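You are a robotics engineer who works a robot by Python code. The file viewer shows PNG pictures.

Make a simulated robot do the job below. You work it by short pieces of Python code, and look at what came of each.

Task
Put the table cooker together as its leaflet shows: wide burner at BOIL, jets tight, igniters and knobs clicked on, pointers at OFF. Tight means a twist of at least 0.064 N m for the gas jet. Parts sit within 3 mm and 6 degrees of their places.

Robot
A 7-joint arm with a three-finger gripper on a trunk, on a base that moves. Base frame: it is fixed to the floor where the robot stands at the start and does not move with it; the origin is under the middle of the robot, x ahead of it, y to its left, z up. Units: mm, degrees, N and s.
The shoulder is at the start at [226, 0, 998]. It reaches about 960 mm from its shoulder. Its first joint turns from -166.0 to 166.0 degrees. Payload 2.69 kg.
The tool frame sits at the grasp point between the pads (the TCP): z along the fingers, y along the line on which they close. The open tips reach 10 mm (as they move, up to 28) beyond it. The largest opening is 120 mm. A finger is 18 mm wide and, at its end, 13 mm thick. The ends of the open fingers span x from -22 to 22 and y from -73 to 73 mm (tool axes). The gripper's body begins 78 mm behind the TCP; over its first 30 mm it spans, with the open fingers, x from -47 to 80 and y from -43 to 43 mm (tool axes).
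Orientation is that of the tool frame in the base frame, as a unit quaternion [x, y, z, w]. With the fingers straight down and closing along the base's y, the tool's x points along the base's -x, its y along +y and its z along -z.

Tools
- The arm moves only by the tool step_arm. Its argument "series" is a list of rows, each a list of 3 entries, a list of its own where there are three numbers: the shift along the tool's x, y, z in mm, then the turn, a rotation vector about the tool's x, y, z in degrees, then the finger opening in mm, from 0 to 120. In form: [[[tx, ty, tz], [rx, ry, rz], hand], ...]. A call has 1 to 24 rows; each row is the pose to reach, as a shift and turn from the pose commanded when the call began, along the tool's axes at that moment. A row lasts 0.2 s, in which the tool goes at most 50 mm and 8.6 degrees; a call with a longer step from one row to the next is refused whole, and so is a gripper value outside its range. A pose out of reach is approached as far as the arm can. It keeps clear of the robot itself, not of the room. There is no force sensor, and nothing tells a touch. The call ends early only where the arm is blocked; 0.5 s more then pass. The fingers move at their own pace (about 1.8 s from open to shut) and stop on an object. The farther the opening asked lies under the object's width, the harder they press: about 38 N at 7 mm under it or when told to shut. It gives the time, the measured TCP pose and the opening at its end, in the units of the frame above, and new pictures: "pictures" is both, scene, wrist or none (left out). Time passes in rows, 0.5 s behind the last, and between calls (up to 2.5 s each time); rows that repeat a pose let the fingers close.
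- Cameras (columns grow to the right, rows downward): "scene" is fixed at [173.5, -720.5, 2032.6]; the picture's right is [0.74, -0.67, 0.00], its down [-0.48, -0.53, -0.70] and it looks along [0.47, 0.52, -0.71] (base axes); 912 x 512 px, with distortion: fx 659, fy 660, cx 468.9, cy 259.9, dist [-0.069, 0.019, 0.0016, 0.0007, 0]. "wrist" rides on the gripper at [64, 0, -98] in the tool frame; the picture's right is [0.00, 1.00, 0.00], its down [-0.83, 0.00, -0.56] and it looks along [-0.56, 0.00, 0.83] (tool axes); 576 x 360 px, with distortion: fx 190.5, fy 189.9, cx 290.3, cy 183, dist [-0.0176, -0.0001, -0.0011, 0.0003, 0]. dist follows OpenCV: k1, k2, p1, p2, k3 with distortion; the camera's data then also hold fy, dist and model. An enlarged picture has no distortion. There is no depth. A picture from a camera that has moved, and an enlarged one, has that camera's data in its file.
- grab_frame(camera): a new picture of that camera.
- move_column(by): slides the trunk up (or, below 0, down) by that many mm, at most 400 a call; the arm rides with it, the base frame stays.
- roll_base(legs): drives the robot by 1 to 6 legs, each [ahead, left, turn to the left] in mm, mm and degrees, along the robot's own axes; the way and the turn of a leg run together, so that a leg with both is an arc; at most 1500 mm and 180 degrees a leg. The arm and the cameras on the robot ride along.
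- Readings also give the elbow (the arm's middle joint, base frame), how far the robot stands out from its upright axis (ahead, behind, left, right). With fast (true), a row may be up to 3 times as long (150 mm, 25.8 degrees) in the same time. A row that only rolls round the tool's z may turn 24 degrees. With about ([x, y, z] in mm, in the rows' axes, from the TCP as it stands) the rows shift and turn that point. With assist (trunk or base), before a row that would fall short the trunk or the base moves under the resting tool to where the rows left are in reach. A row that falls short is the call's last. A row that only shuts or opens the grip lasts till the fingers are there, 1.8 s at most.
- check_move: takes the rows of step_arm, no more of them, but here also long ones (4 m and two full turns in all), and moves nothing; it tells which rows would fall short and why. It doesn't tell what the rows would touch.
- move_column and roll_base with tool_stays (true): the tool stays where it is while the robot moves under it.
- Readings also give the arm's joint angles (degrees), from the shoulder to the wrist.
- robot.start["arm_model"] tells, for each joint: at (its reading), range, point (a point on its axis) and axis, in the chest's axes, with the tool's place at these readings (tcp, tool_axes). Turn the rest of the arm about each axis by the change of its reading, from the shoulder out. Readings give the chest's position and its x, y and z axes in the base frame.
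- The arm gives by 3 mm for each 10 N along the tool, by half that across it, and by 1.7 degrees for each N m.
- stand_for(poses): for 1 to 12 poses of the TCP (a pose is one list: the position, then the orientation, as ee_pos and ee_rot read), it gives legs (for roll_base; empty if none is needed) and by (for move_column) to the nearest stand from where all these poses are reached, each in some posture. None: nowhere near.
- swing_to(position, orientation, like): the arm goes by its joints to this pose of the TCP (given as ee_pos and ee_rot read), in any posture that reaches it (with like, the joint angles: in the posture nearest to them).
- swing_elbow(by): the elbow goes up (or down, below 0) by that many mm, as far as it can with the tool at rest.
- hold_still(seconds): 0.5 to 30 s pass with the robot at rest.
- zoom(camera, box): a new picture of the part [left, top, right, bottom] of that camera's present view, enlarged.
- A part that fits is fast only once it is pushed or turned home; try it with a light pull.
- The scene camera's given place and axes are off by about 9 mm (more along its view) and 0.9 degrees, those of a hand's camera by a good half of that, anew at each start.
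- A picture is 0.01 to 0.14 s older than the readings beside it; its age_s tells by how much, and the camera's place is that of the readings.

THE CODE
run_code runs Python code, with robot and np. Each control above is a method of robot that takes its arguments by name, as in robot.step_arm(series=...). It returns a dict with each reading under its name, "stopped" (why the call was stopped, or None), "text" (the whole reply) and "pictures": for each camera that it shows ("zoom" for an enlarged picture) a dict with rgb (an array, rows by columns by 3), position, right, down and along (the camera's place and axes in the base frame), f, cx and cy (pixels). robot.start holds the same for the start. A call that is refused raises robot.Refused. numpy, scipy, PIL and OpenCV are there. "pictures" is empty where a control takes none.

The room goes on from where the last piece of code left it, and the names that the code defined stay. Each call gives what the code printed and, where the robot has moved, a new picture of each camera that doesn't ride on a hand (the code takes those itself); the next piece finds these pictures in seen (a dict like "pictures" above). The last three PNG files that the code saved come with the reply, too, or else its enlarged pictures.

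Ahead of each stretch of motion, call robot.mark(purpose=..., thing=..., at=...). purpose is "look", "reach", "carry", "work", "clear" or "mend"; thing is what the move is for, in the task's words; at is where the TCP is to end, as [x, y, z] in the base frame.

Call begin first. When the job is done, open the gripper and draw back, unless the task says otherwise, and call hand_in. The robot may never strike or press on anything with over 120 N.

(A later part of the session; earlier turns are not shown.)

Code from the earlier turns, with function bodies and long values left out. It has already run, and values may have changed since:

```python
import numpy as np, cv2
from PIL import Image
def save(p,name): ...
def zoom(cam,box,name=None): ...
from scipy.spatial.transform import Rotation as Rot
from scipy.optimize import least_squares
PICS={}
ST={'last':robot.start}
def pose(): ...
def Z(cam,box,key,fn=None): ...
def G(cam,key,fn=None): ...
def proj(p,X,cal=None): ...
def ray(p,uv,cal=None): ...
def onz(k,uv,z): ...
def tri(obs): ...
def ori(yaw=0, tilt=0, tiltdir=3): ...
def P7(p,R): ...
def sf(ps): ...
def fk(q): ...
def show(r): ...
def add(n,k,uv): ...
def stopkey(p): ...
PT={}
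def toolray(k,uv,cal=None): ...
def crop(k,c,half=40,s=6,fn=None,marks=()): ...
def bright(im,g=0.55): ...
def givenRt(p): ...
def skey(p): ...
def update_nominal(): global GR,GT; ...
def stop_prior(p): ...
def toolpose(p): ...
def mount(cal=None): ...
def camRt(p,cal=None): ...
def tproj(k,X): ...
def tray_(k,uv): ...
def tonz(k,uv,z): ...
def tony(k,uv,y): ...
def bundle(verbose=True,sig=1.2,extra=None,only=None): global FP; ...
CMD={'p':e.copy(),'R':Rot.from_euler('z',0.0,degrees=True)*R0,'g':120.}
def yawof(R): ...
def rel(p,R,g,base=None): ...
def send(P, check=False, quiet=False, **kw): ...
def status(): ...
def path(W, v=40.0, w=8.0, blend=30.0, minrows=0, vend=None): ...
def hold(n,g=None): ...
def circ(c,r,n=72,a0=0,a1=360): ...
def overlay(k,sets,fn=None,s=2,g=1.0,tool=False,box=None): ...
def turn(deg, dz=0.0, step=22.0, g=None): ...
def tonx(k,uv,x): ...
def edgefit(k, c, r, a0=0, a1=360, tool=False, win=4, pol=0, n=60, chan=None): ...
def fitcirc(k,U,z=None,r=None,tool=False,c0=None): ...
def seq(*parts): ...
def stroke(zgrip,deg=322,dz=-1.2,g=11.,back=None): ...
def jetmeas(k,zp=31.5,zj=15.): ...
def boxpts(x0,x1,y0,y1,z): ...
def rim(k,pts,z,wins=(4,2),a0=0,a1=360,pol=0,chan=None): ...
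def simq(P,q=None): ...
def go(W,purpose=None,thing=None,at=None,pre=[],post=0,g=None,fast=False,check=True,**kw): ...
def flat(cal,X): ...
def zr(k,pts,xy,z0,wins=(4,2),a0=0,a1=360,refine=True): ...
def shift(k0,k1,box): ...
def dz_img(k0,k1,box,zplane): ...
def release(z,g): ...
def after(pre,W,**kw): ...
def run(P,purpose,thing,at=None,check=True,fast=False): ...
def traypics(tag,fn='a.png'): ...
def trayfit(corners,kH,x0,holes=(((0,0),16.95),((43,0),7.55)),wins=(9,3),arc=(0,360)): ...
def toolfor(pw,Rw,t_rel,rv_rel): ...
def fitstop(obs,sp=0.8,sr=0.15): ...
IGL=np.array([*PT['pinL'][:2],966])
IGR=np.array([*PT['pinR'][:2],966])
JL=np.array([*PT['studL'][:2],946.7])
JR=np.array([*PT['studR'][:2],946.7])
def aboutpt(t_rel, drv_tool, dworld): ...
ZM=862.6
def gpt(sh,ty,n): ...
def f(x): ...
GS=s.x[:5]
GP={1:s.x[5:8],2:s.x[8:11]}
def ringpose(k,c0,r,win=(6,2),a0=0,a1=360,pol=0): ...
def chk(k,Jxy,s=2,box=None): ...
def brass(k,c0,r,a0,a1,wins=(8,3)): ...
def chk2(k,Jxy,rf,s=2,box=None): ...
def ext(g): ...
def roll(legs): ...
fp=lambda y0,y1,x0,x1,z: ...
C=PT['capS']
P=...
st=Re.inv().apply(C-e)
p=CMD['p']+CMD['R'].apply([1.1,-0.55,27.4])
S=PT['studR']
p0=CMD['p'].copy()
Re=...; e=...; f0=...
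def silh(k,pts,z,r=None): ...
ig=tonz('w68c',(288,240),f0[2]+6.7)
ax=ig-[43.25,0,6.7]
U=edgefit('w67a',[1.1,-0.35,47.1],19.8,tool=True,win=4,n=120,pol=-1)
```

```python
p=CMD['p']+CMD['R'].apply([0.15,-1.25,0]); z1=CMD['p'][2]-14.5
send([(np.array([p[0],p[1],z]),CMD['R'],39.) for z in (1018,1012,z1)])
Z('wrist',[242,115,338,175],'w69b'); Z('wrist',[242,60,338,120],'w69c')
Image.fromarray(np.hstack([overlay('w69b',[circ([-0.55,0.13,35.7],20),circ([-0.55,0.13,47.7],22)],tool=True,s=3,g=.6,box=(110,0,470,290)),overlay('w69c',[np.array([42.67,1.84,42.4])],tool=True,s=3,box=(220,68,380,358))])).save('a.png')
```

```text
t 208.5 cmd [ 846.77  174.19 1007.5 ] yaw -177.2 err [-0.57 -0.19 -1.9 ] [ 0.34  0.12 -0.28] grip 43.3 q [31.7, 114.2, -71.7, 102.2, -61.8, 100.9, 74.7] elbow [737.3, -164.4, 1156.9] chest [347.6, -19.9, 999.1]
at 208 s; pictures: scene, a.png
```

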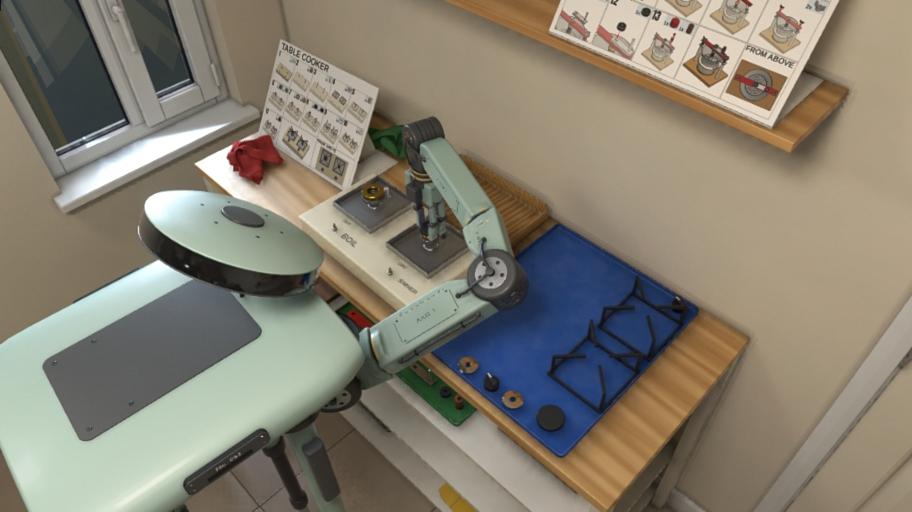

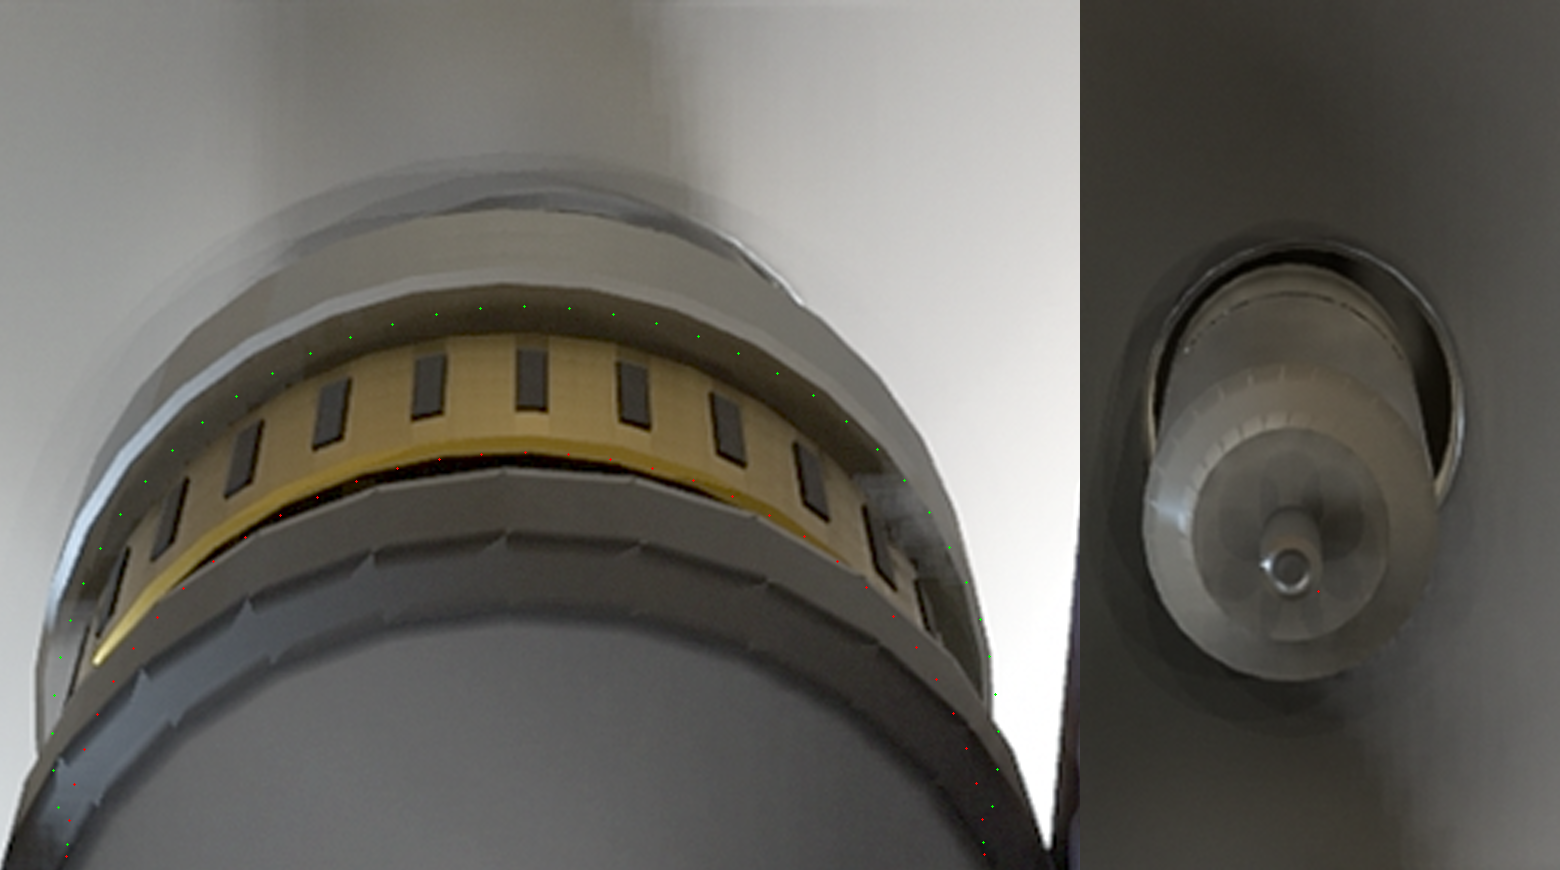

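```python
print(tonz('w69c',(290,257),42.4))
U=edgefit('w69b',[0,-0.35,35.7],20.2,-55,55,tool=True,win=3,n=80); print(fitcirc('w69b',U,z=35.7,tool=True))
p=CMD['p']+CMD['R'].apply([0.45,-0.5,0]); z0=CMD['p'][2]
send([(np.array([p[0],p[1],z]),CMD['R'],39.) for z in (z0-0.5,z0-2.5,z0-5,z0-7.3)])
Z('wrist',[242,115,338,175],'w70b'); Z('wrist',[242,60,338,120],'w70c'); Z('scene',[400,205,460,260],'s31','b.png'); print(toolpose(PICS['w70b'])[0]-CMD['p'])
Image.fromarray(np.hstack([overlay('w70b',[circ([-0.55,0.13,28.7],20),circ([-0.55,0.13,40.7],22)],tool=True,s=3,g=.6,box=(110,0,470,290)),overlay('w70c',[np.array([42.7,0.13,35.4])],tool=True,s=3,box=(220,68,380,358))])).save('a.png')
```

```text
[43.52  0.78 42.4 ]
(array([-0.5 , -0.45, 35.7 ]), np.float64(20.595721720757492), np.float64(0.04908418351482524))
t 209.6 cmd [ 847.19  174.72 1000.2 ] yaw -177.2 err [ 0.61 -0.12  1.2 ] [ 0.23 -0.11 -0.28] grip 43.3 q [31.6, 113.9, -72.2, 102.6, -62.3, 100.4, 74.9] elbow [740.7, -160.3, 1156.5] chest [347.3, -20.0, 999.2]
[ 0.24 -0.05  1.55]
at 210 s; pictures: scene, b.png, a.png
```

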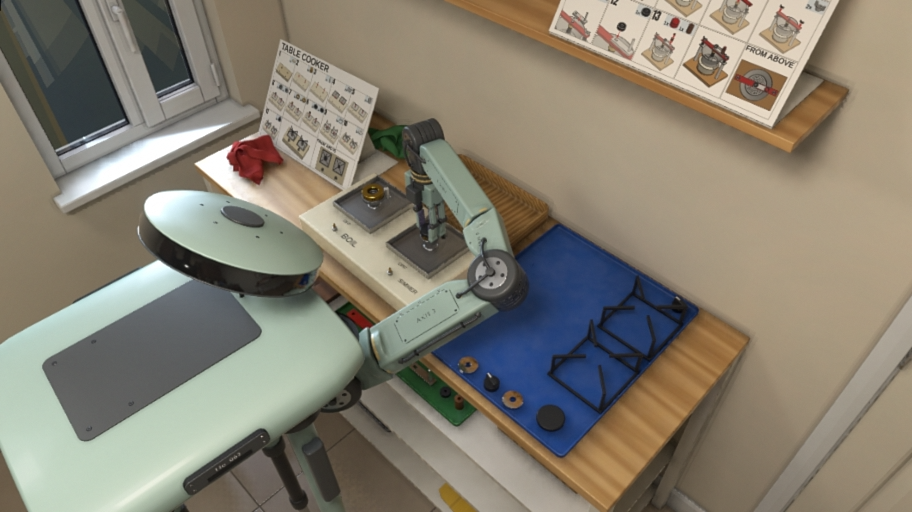

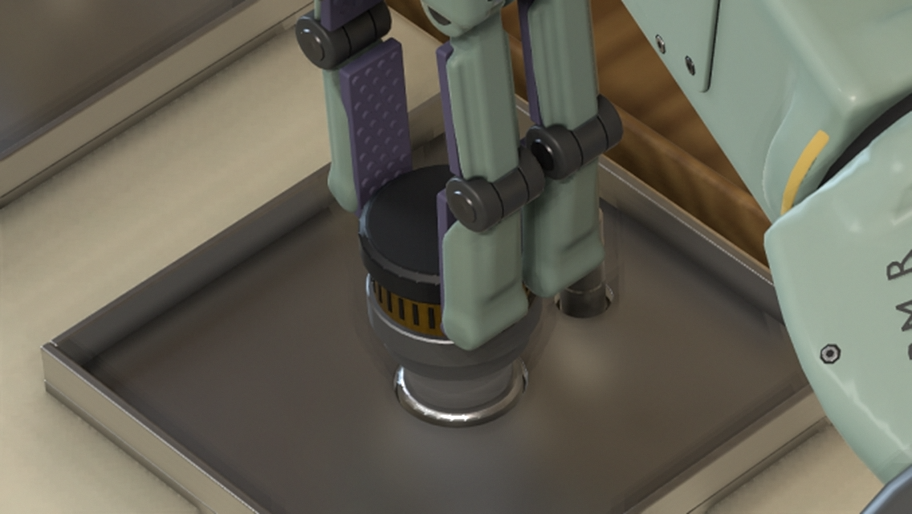

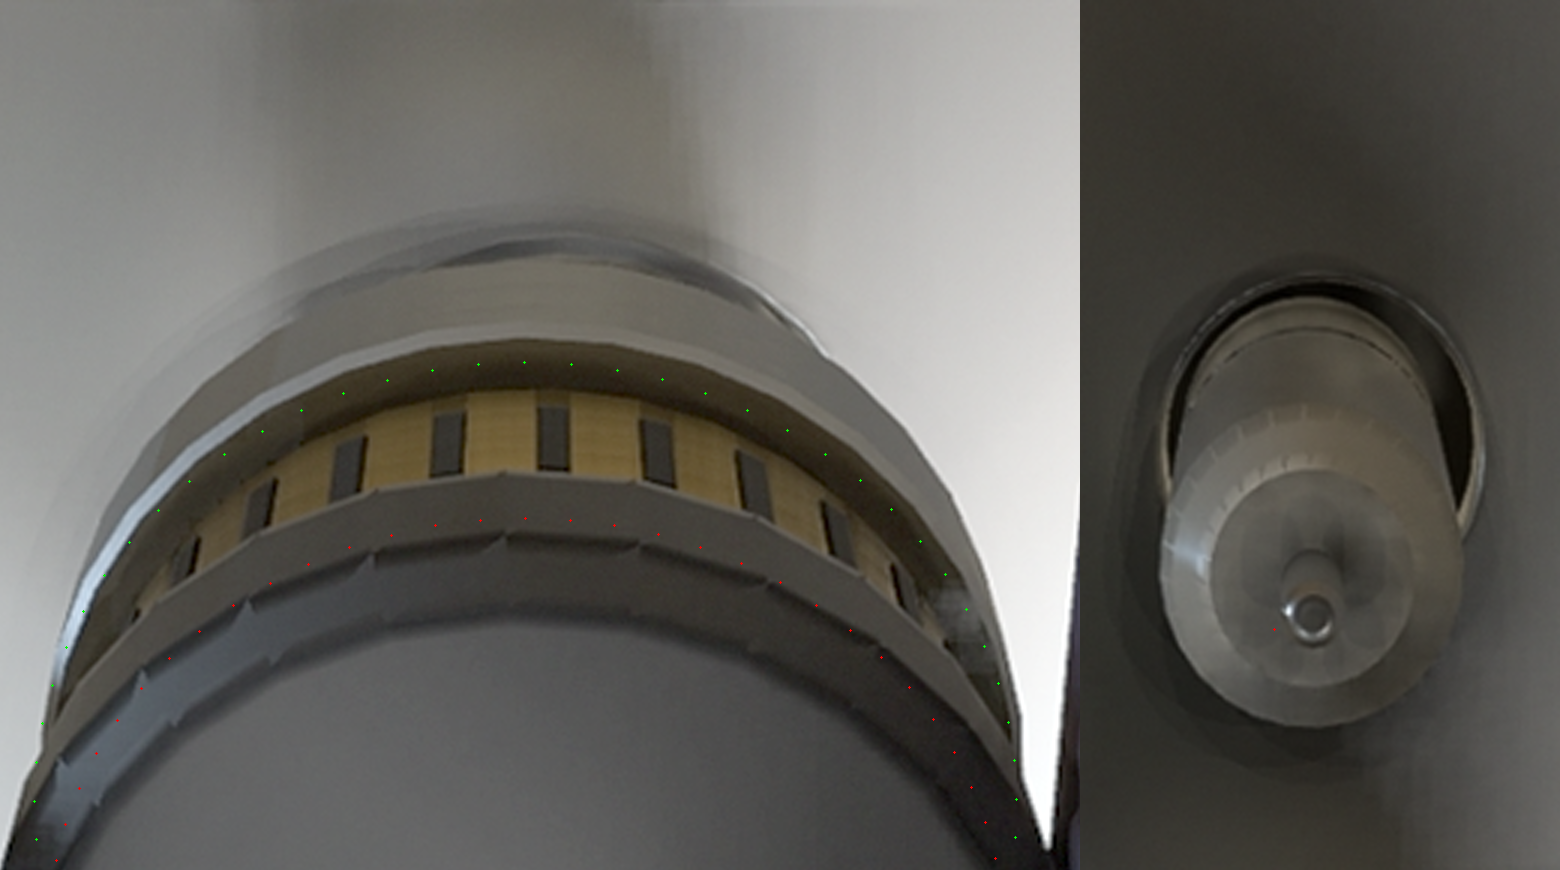

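```python
C=np.array([745.2,-317.2,877.4]); p0=CMD['p']+CMD['R'].apply([0.3,1.4,-1.2]); R_=CMD['R']
pre=[(p0,R_,39.),(p0,R_,39.),(p0,R_,50.)]
P=after(pre,[((p0[0],p0[1],1035),None,50),((C[0]+8,C[1]+60,1020),None,66),((C[0],C[1],975),None,None),((C[0],C[1],925),None,None)],v=48,w=8.3,blend=14)
print(len(P),simq(P)[-1]); run(P,'reach','wide burner cap',[C[0],C[1],897])
Z('wrist',[222,110,358,195],'w71a'); Z('scene',[400,205,460,260],'s32','b.png'); G('wrist','w71','c.png')
e,Re=toolpose(PICS['w71a']); st=Re.inv().apply(C-e); print(st)
c=st.copy()
for w in (7,3): c,r,e_=fitcirc('w71a',edgefit('w71a',c,26.6,tool=True,win=w,n=120,pol=-1),z=st[2],tool=True,c0=c)
print(c,r,e_)
overlay('w71a',[circ(c,26.6),circ(c+[0,0,2],29),circ(c+[0,0,9],29)],'a.png',tool=True,s=3,g=.5,box=(120,20,460,340))
```

```text
18 [ 101.24   94.56  -67.93  114.17  -76.27  108.03   13.13  409.12 -377.44 1041.04]
t 214.0 cmd [ 745.2 -317.2  925. ] yaw -177.2 err [ 0.3 -1.1 -1. ] [-0.    0.11 -0.28] grip 65.6 q [104.7, 104.7, -74.4, 114.0, -70.1, 97.9, 10.1] elbow [393.8, -364.0, 1098.6] chest [347.5, -19.9, 998.7]
[ 0.27 -1.03 47.09]
[ 0.16 -0.69 47.09] 26.636458385199003 0.056479329019836655
at 214 s; pictures: scene, b.png, c.png, a.png
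```

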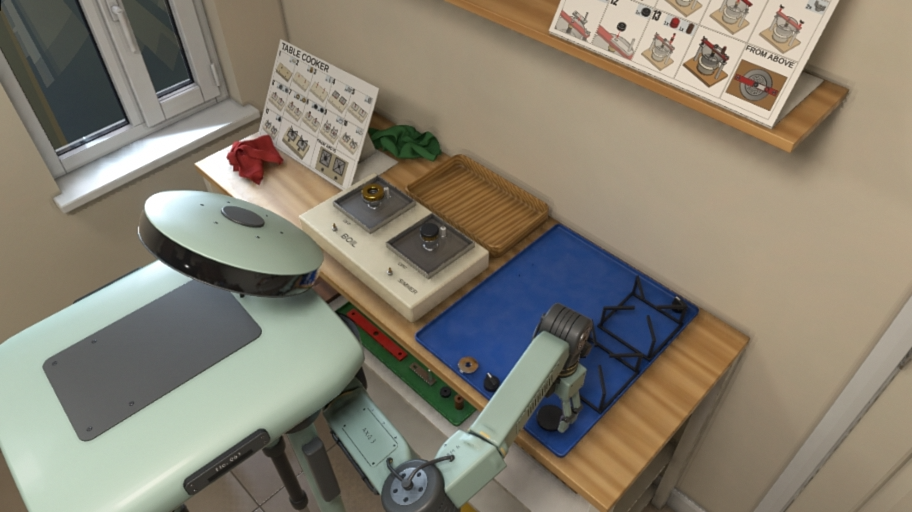

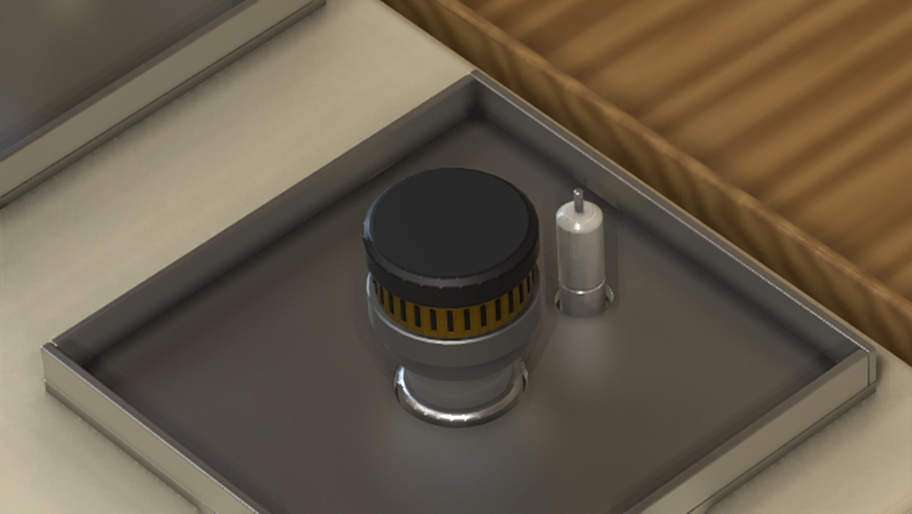

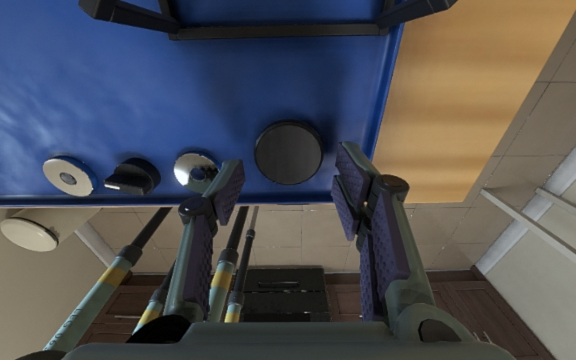

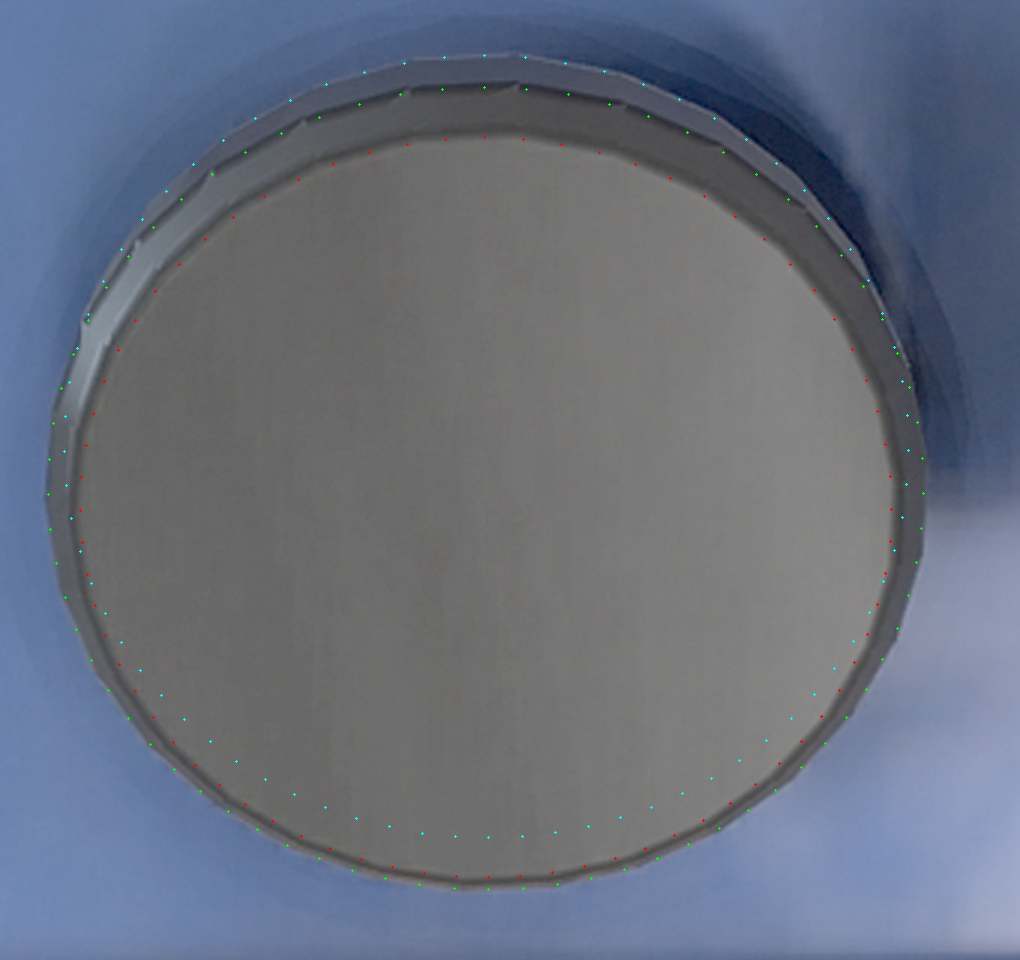

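```python
Z('wrist',[30,145,126,205],'w71w1'); Z('wrist',[85,145,181,205],'w71k'); Z('wrist',[150,140,246,200],'w71w2')
p=CMD['p']+CMD['R'].apply([0.3,-0.85,28.5])
go([(CMD['p']+CMD['R'].apply([0.3,-0.85,8]),None,None),(p,None,65)],v=12,blend=2,post=2,g=53,check=False)
print(ST['last']['grip_width'])
S=PT['studL']; p0=CMD['p'].copy()
if 55<ST['last']['grip_width']<59:
    W=[((p0[0],p0[1],1000),None,None),((800,-50,1045),None,None),((S[0]-3,S[1]-25,1045),ori(-177.2),None),((S[0]-0.9,S[1]-0.1,1021),None,None)]
    go(W,'carry','wide burner cap',[S[0],S[1],1000],v=48,blend=12)
    Z('wrist',[222,105,358,215],'w72a'); Z('wrist',[242,110,338,170],'w72b'); Z('wrist',[242,60,338,120],'w72c')
    c=np.array([0,0.15,18.6])
    for w in (6,3): c,r,e_=fitcirc('w72a',edgefit('w72a',c,26.6,tool=True,win=w,n=120,pol=-1),z=18.6,tool=True,c0=c)
    cc=c; print('cap',cc,r,e_)
    e,Re=toolpose(PICS['w72a']); CL=np.array([*JL[:2],972.7]); f0=Re.inv().apply(CL-e); print(f0,proj(PICS['w72c'],IGL))
    a=overlay('w72a',[circ(cc,26.6),circ(cc+[0,0,2],29),circ(cc+[0,0,9],29)],tool=True,s=2,g=.5,box=(140,0,440,358))
    b=overlay('w72b',[circ(f0,27),circ(f0+[0,0,12],29)],tool=True,s=2,g=.6)
    Image.fromarray(np.hstack([a,b])).save('a.png'); save(PICS['w72c'],'b.png')
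```

```text
t 216.0 cmd [ 745.46 -316.34  896.5 ] yaw -177.2 err [-0.26  0.14 -1.  ] [-0.    0.11 -0.28] grip 57.2 q [104.8, 102.8, -77.2, 115.9, -72.8, 95.7, 10.8] elbow [390.9, -364.4, 1084.9] chest [347.5, -19.9, 998.7]
57.2
t 220.6 cmd [ 836.38  383.32 1021.  ] yaw -177.2 err [ 1.12 -0.12 -1.7 ] [-0.    0.11 -0.28] grip 57.2 q [-4.9, 116.8, -83.9, 73.9, -65.3, 102.4, 80.4] elbow [760.9, 44.1, 1163.3] chest [346.0, -19.1, 997.4]
cap [-0.12  0.05 18.6 ] 26.633490393566433 0.07039375555345728
[ 0.55  0.21 46.39] [285.57 237.92]
at 221 s; pictures: scene, a.png, b.png
```

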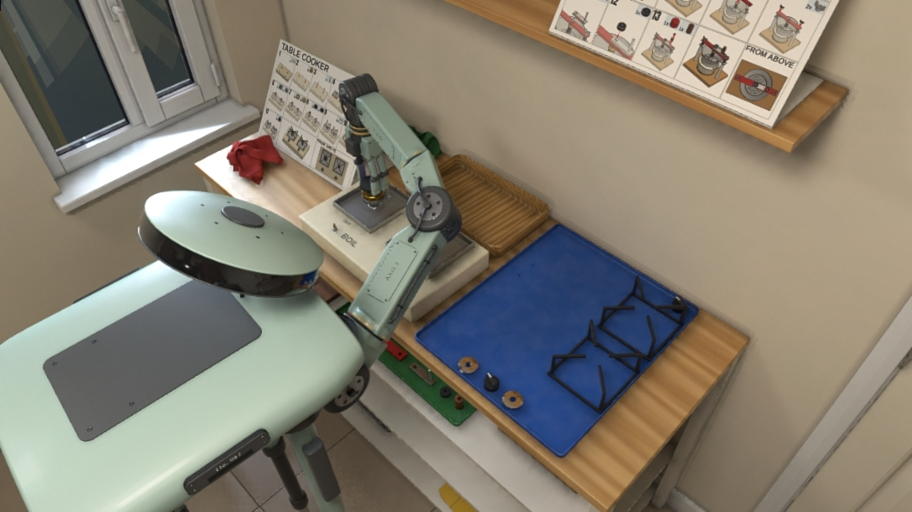

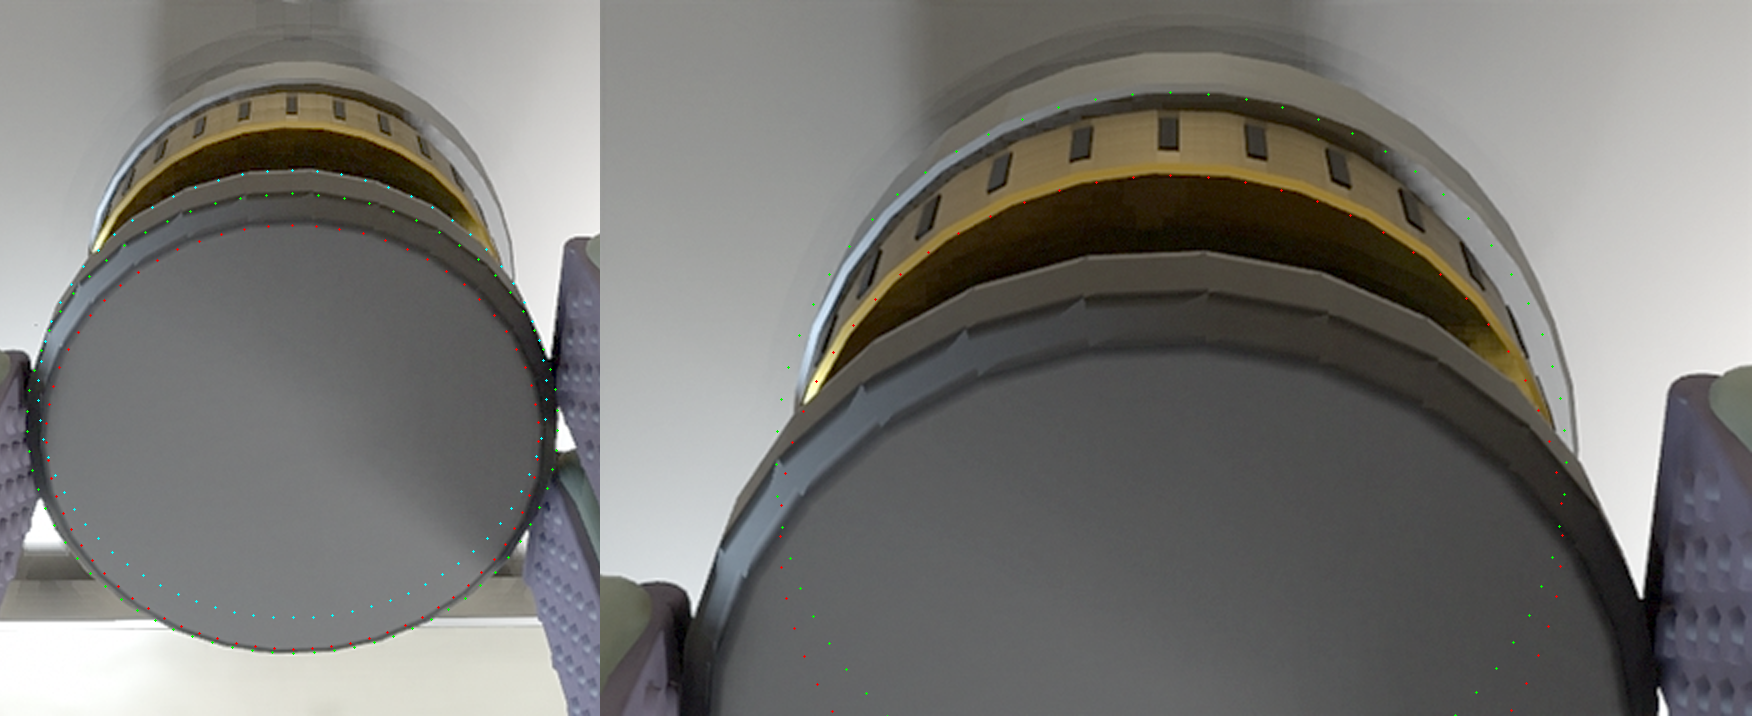

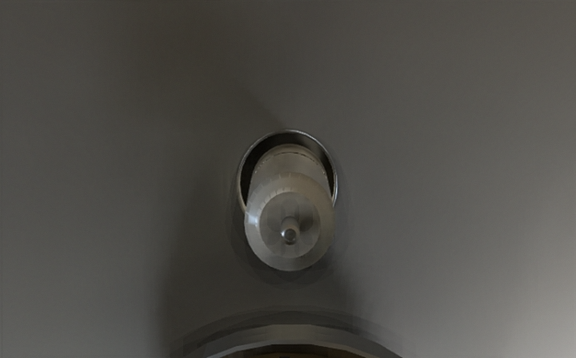

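```python
def crownfit(k,z,r=26.6,c0=(0.5,0.3),arc=52):
    c=np.array([c0[0],c0[1],z])
    for w in (5,2):
        U=edgefit(k,c,r,-arc,arc,tool=True,win=w,n=90,chan=(1,.5,-1),pol=1); c,_,e_=fitcirc(k,U,z=z,r=r,tool=True,c0=c)
    return c,e_,fitcirc(k,U,z=z,tool=True,c0=c)[1]
for z in (46.4,47.4,48.3): print(z,crownfit('w72b',z),'ign',tonz('w72c',(289.5,235.5),z+6.7)-[43.25,0,6.7])
c,_,_=crownfit('w72b',47.6); d=c-cc
p=CMD['p']+CMD['R'].apply([d[0],d[1],0]); z1=CMD['p'][2]-(47.6-32.6-2.3)
send([(np.array([p[0],p[1],z]),CMD['R'],53.) for z in (1017,1012,z1)])
Z('wrist',[242,110,338,170],'w73b'); Z('wrist',[242,60,338,120],'w73c')
Image.fromarray(np.hstack([overlay('w73b',[circ([cc[0],cc[1],34.9],26.6),circ([cc[0],cc[1],46.9],29)],tool=True,s=2,g=.6),overlay('w73c',[np.array([cc[0]+43.25,cc[1],41.6])],tool=True,s=2,box=(200,0,400,358))])).save('a.png')
```

```text
46.4 (array([ 1.08,  0.39, 46.4 ]), np.float64(0.03525413624167584), np.float64(26.607379946503496)) ign [ 0.75  0.77 46.4 ]
47.4 (array([ 0.81,  0.4 , 47.4 ]), np.float64(0.042202083336471574), np.float64(26.78048385140777)) ign [ 0.58  0.77 47.4 ]
48.3 (array([ 0.56,  0.4 , 48.3 ]), np.float64(0.03865636553367935), np.float64(26.9213513021172)) ign [ 0.43  0.78 48.3 ]
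t 221.5 cmd [ 837.27  383.03 1008.3 ] yaw -177.2 err [ 1.03  0.77 -0.4 ] [-0.    0.11 -0.28] grip 57.2 q [-4.3, 115.9, -84.4, 75.4, -65.7, 101.3, 80.8] elbow [768.1, 38.0, 1159.8] chest [346.0, -19.1, 997.4]
at 222 s; pictures: scene, a.png
```

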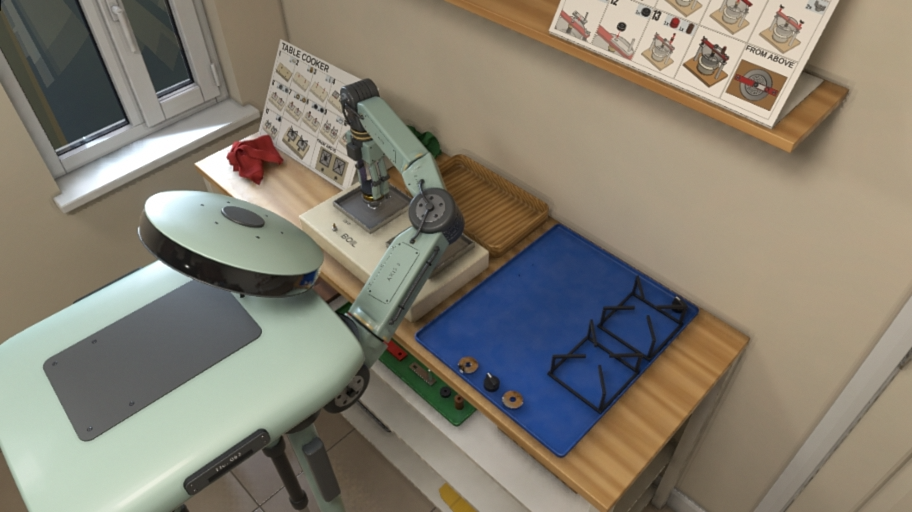

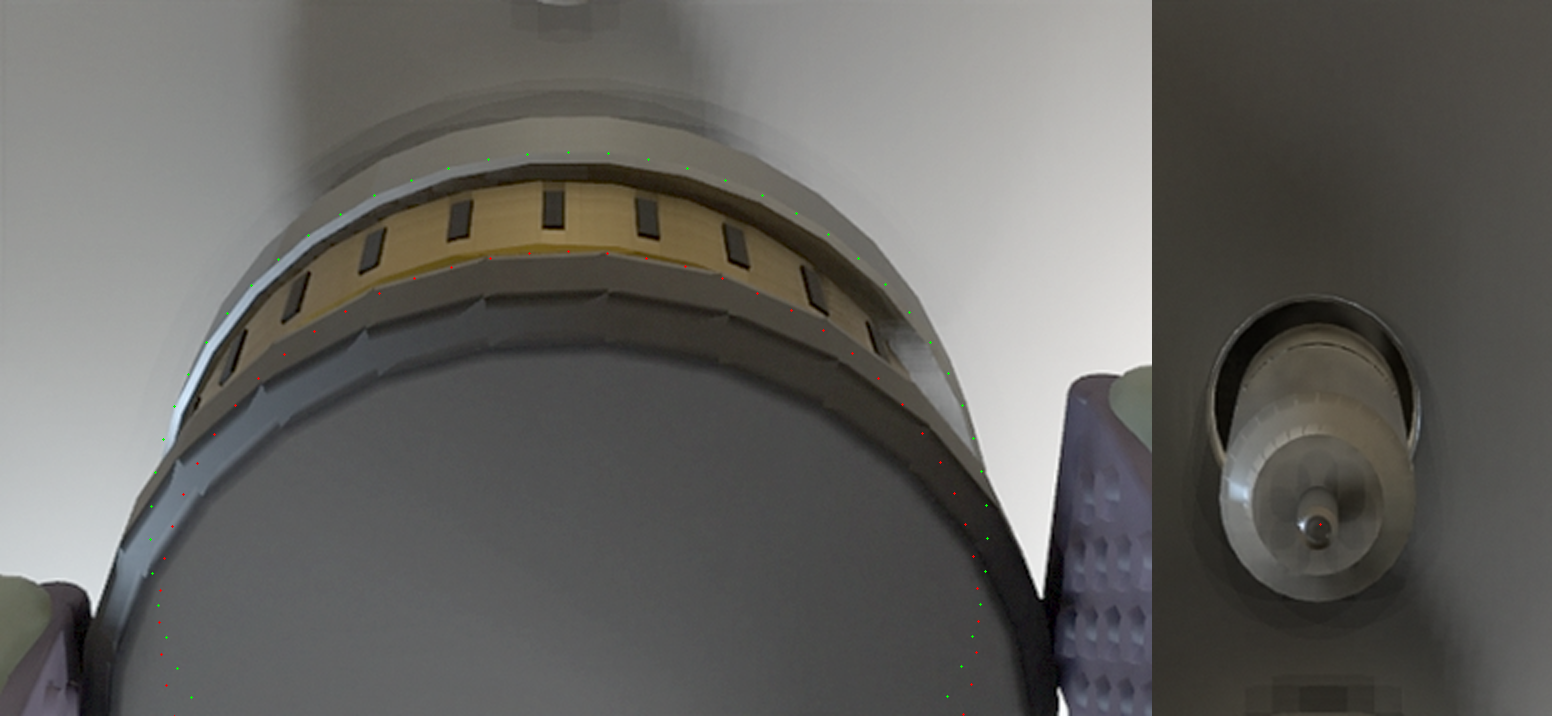

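```python
p=CMD['p']+CMD['R'].apply([0.,-0.4,0]); z0=CMD['p'][2]
send([(np.array([p[0],p[1],z]),CMD['R'],53.) for z in (z0-1,z0-3,z0-5.5,z0-7.8)])
Z('wrist',[242,110,338,170],'w74b'); Z('wrist',[242,60,338,120],'w74c'); Z('scene',[350,175,405,220],'s33','b.png'); print(toolpose(PICS['w74b'])[0]-CMD['p'])
Image.fromarray(np.hstack([overlay('w74b',[circ([cc[0],cc[1],27.6],26.6),circ([cc[0],cc[1],39.6],29)],tool=True,s=2,g=.6),overlay('w74c',[np.array([cc[0]+43.25,cc[1],34.3])],tool=True,s=2,box=(200,0,400,358))])).save('a.png')
```

```text
t 222.6 cmd [ 837.25  383.43 1000.5 ] yaw -177.2 err [ 1.75 -0.43  0.3 ] [-0.    0.11 -0.28] grip 57.2 q [-4.1, 115.5, -84.7, 76.1, -66.1, 100.6, 81.0] elbow [770.5, 37.1, 1155.7] chest [346.0, -19.1, 997.4]
[1.03 0.1  0.53]
at 223 s; pictures: scene, b.png, a.png
```

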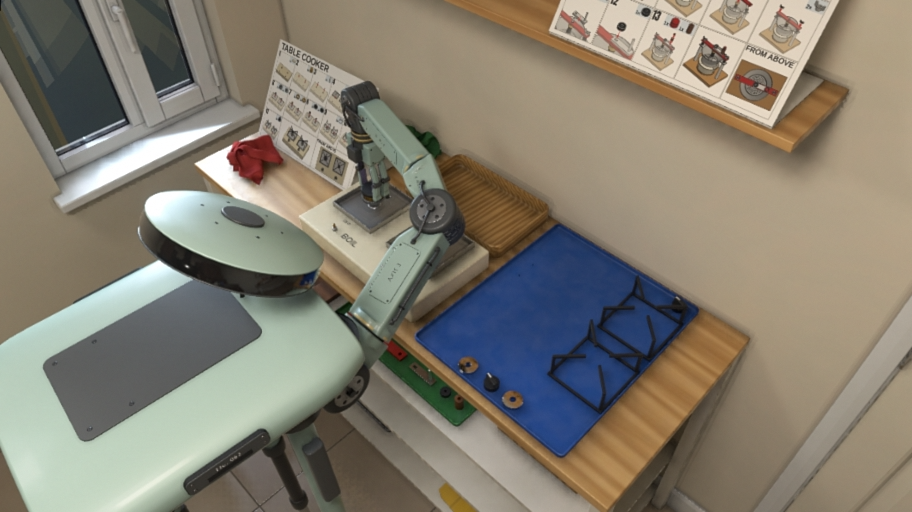

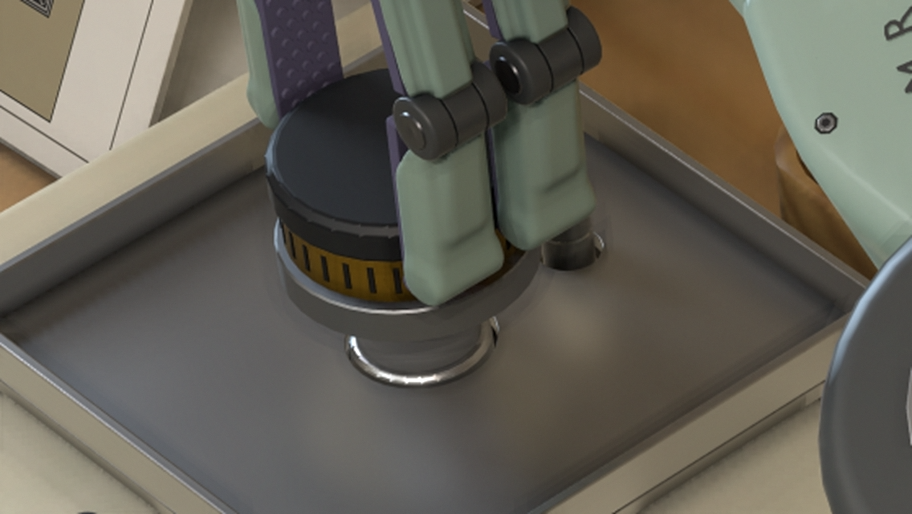

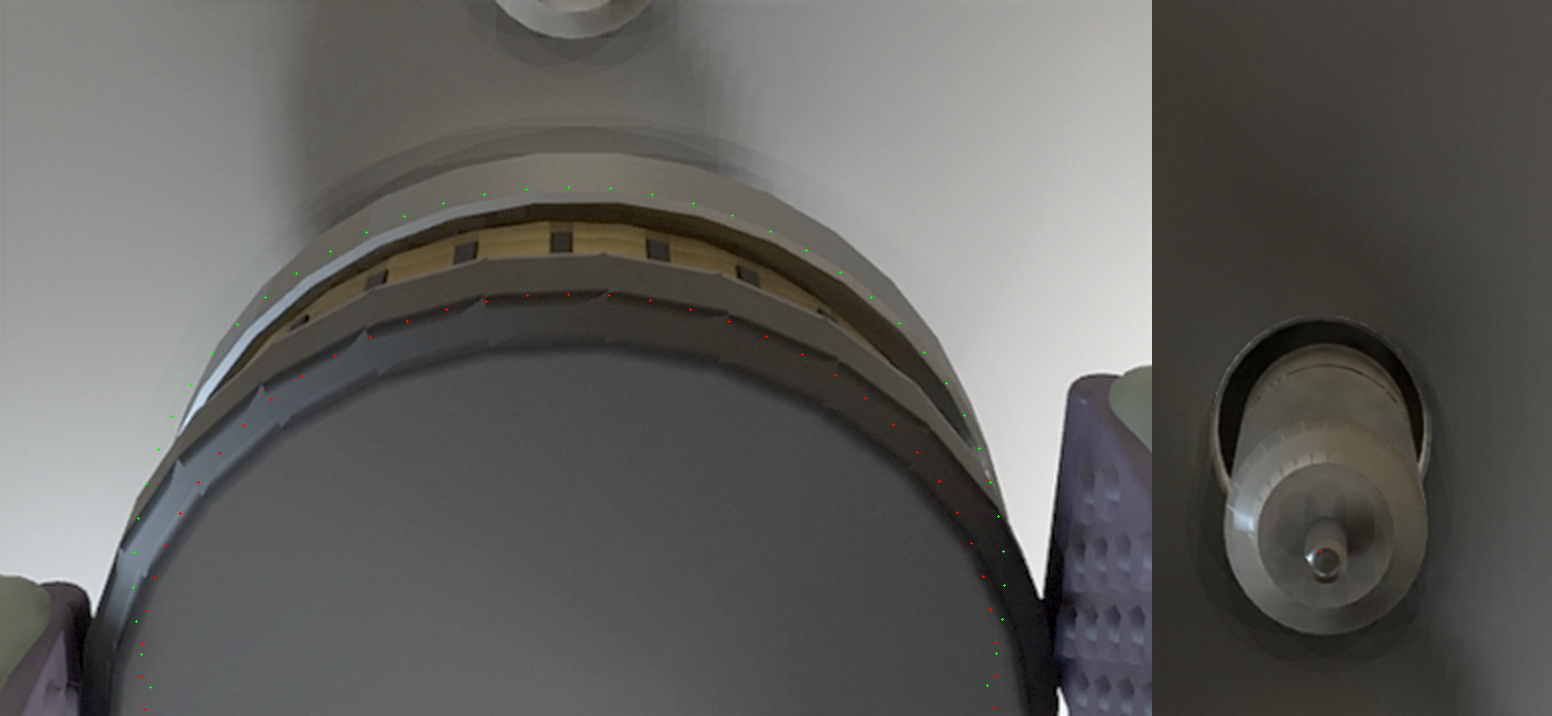

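```python
def garm(g,ang,r=42.):
    a=np.radians(GP[g][2]+ang); return np.array([GP[g][0]+r*np.cos(a),GP[g][1]+r*np.sin(a),ZM+GS[4]]),ori(GP[g][2]+ang-180)
A,Rg=garm(1,45); p0=CMD['p'].copy(); print(A,yawof(Rg))
P=after(release(1001.,65.),[((p0[0],p0[1],1045),None,65),((A[0]-8,A[1]+90,1040),ori(-136),20),((A[0],A[1],1010),Rg,None),((A[0],A[1],975),None,None)],v=48,w=8.3,blend=14)
print(len(P),simq(P)[-1]); run(P,'reach','pan support',[A[0],A[1],950])
G('wrist','w75','a.png'); Z('scene',[340,170,480,275],'s34','b.png')
```

```text
[ 922.78 -271.34  930.96] -131.39618562462346
20 [  71.27  102.75  -71.89   84.66  -78.33  108.81  -31.31  589.3  -338.93 1087.56]
t 227.2 cmd [ 922.78 -271.34  975.  ] yaw -131.4 err [ 0.12  0.04 -0.8 ] [ 0.06  0.15 -0.19] grip 19.4 q [72.6, 106.2, -76.0, 85.0, -74.4, 104.9, -32.0] elbow [582.0, -336.8, 1108.5] chest [347.5, -19.1, 998.8]
at 227 s; pictures: scene, a.png, b.png
```

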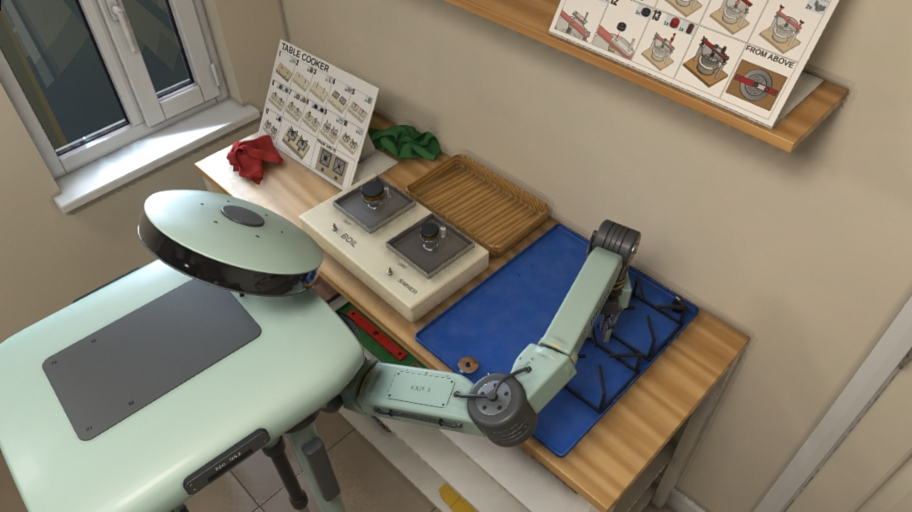

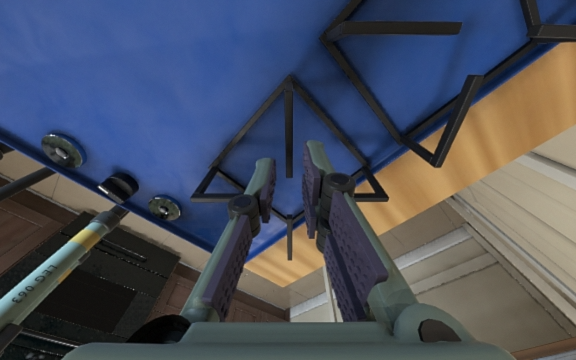

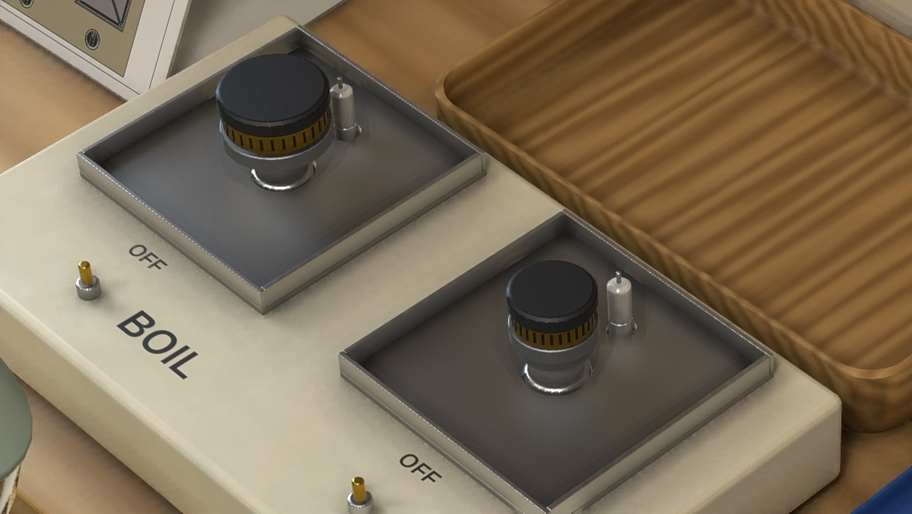

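```python
def gratepics(tag,boxes,fn='a.png'):
    for k,b in boxes.items(): Z('wrist',b,tag+k)
    ks=list(boxes); Image.fromarray(np.vstack([np.hstack([bright(PICS[tag+k]['rgb'],.55) for k in kk]) for kk in (ks[:3],ks[3:6])])).save(fn)
gratepics('w75',{'L':[160,150,256,210],'N':[242,60,338,120],'R':[325,150,421,210],'M':[242,135,338,195],'F':[242,205,338,265],'X':[300,0,470,106]})
```

```text
at 227 s; pictures: a.png
```

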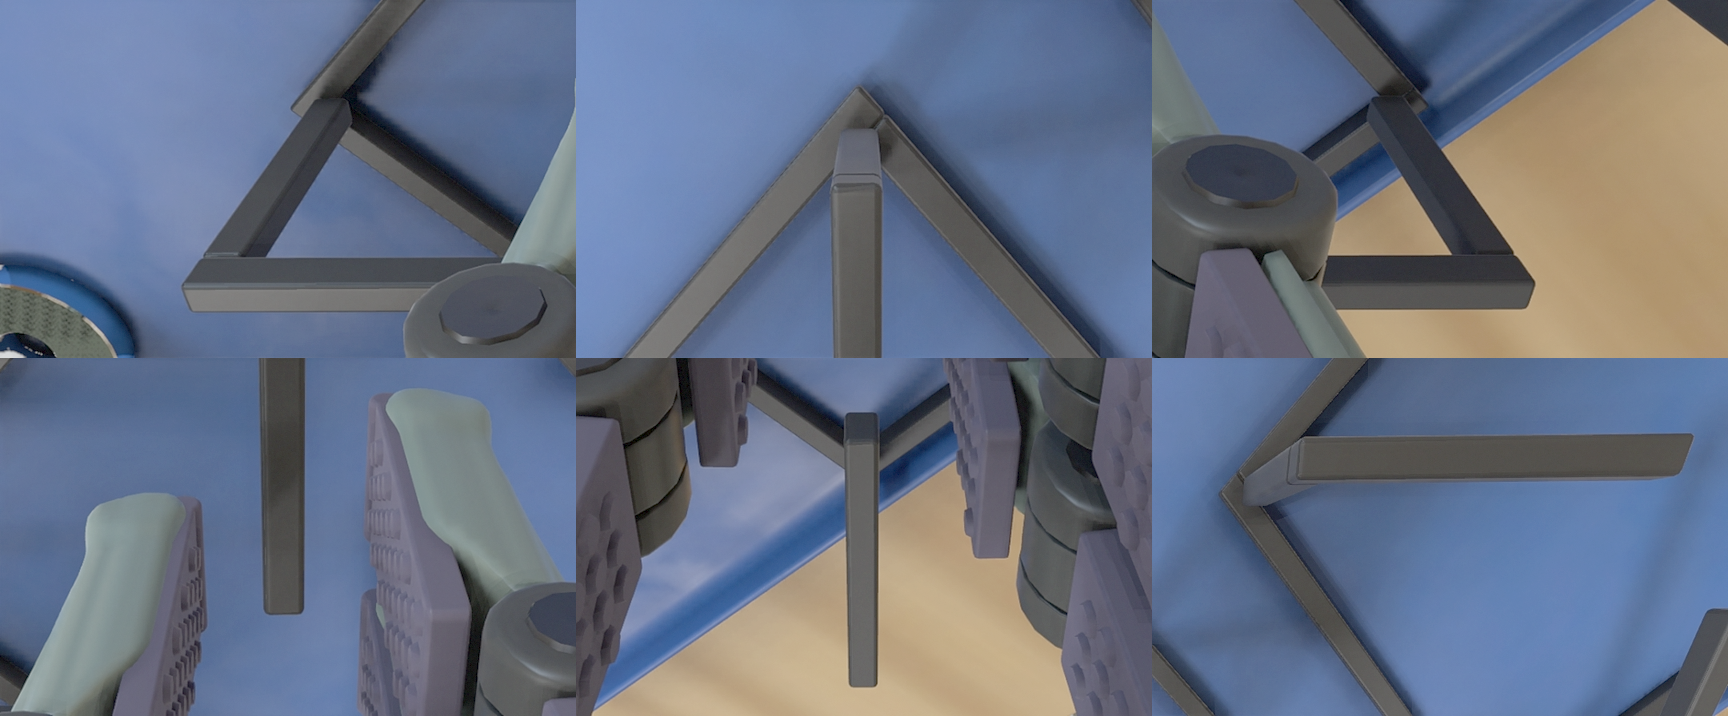

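```python
GSH=np.array([98.2,62.4,24.8,92.8])
def gmodel(sh):
    c,h,ri,ro=sh
    return {'Nc':(c,0,h),'No':(ro,0,0),'Ni':(ri,0,0),'Fo':(-ro,0,0),'Fi':(-ri,0,0),'Lf':(-3,-ro,0),'Ln':(3,-ro,0),'Rn':(3,ro,0),'Rf':(-3,ro,0),'Lc':(0,-c,h),'Rc':(0,c,h)}
def gratefit(obs,x0,shape=False):
    global GSH
    def f(x):
        M=gmodel(x[6:] if shape else GSH); R=Rot.from_rotvec(np.radians(x[3:6]))
        return np.concatenate([tproj(k,x[:3]+R.apply(M[n]))-uv for n,k,uv in obs]+([(x[6:]-GSH)/[.7,.7,.7,.7]] if shape else []))
    s=least_squares(f,np.concatenate([x0,GSH]) if shape else np.array(x0,float),loss='soft_l1',f_scale=1.5)
    if shape: GSH=s.x[6:]
    print('grate',s.x,'res',s.fun[:2*len(obs)].round(1)); return s.x[:6]
xg=gratefit([('Nc','w75N',(285,87)),('No','w75N',(281,184)),('Ni','w75M',(284,256)),('Fo','w75F',(287,329)),('Fi','w75F',(286,85)),('Lf','w75L',(189,311)),('Ln','w75L',(182,288)),('Rn','w75R',(383,285)),('Rf','w75R',(375,309)),('Lc','w75L',(291,108)),('Rc','w75R',(274,104))],[-42,0,44,0,0,0],shape=True)
print('arm h',tonx('w75F',(286,55),xg[0]-GSH[2]), 'w',tonz('w75M',(263,200),xg[2]),tonz('w75M',(304,200),xg[2]))
```

```text
grate [-41.96   0.07  43.22  -0.15  -0.03  -0.15  98.55  62.58  24.57  92.92] res [-2.   0.2  0.5  1.1  0.1 -0.6 -0.   0.1 -0.4 -0.7  1.1  3.3 -3.  -3.4  2.3 -4.  -0.5  1.9  0.1 -0.6  0.3  0.6]
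arm h [-66.54   0.21  50.44] w [-8.21 -2.94 43.22] [-8.22  2.81 43.22]
at 227 s; pictures: none, as the robot has not moved
```

```python
p=CMD['p']+CMD['R'].apply([0,0.0,25.4])
go([(p,None,13)],v=12,post=2,g=0,check=False)
print(ST['last']['grip_width'])
go([((p[0],p[1],1000),None,None)],'carry','pan support',[865,415,1015],v=22,check=False)
GB={'L':[150,160,246,220],'N':[242,55,338,115],'R':[335,160,431,220],'M':[242,145,338,205],'F':[242,215,338,275],'X':[140,40,440,290]}
gratepics('w76',GB)
```

```text
t 229.0 cmd [ 922.78 -271.34  949.6 ] yaw -131.4 err [-0.48 -1.46  0.  ] [ 0.    0.   -0.19] grip 6.1 q [73.2, 104.3, -77.4, 87.3, -75.8, 102.9, -31.3] elbow [578.2, -339.6, 1096.4] chest [347.5, -19.1, 998.8]
6.1
t 230.1 cmd [ 922.78 -271.34 1000.  ] yaw -131.4 err [0.82 0.14 0.4 ] [ 0.26 -0.01 -0.09] grip 6.1 q [71.8, 108.2, -74.6, 82.5, -72.9, 106.8, -32.8] elbow [583.8, -331.0, 1120.5] chest [347.7, -19.2, 998.7]
at 230 s; pictures: scene, a.png
```

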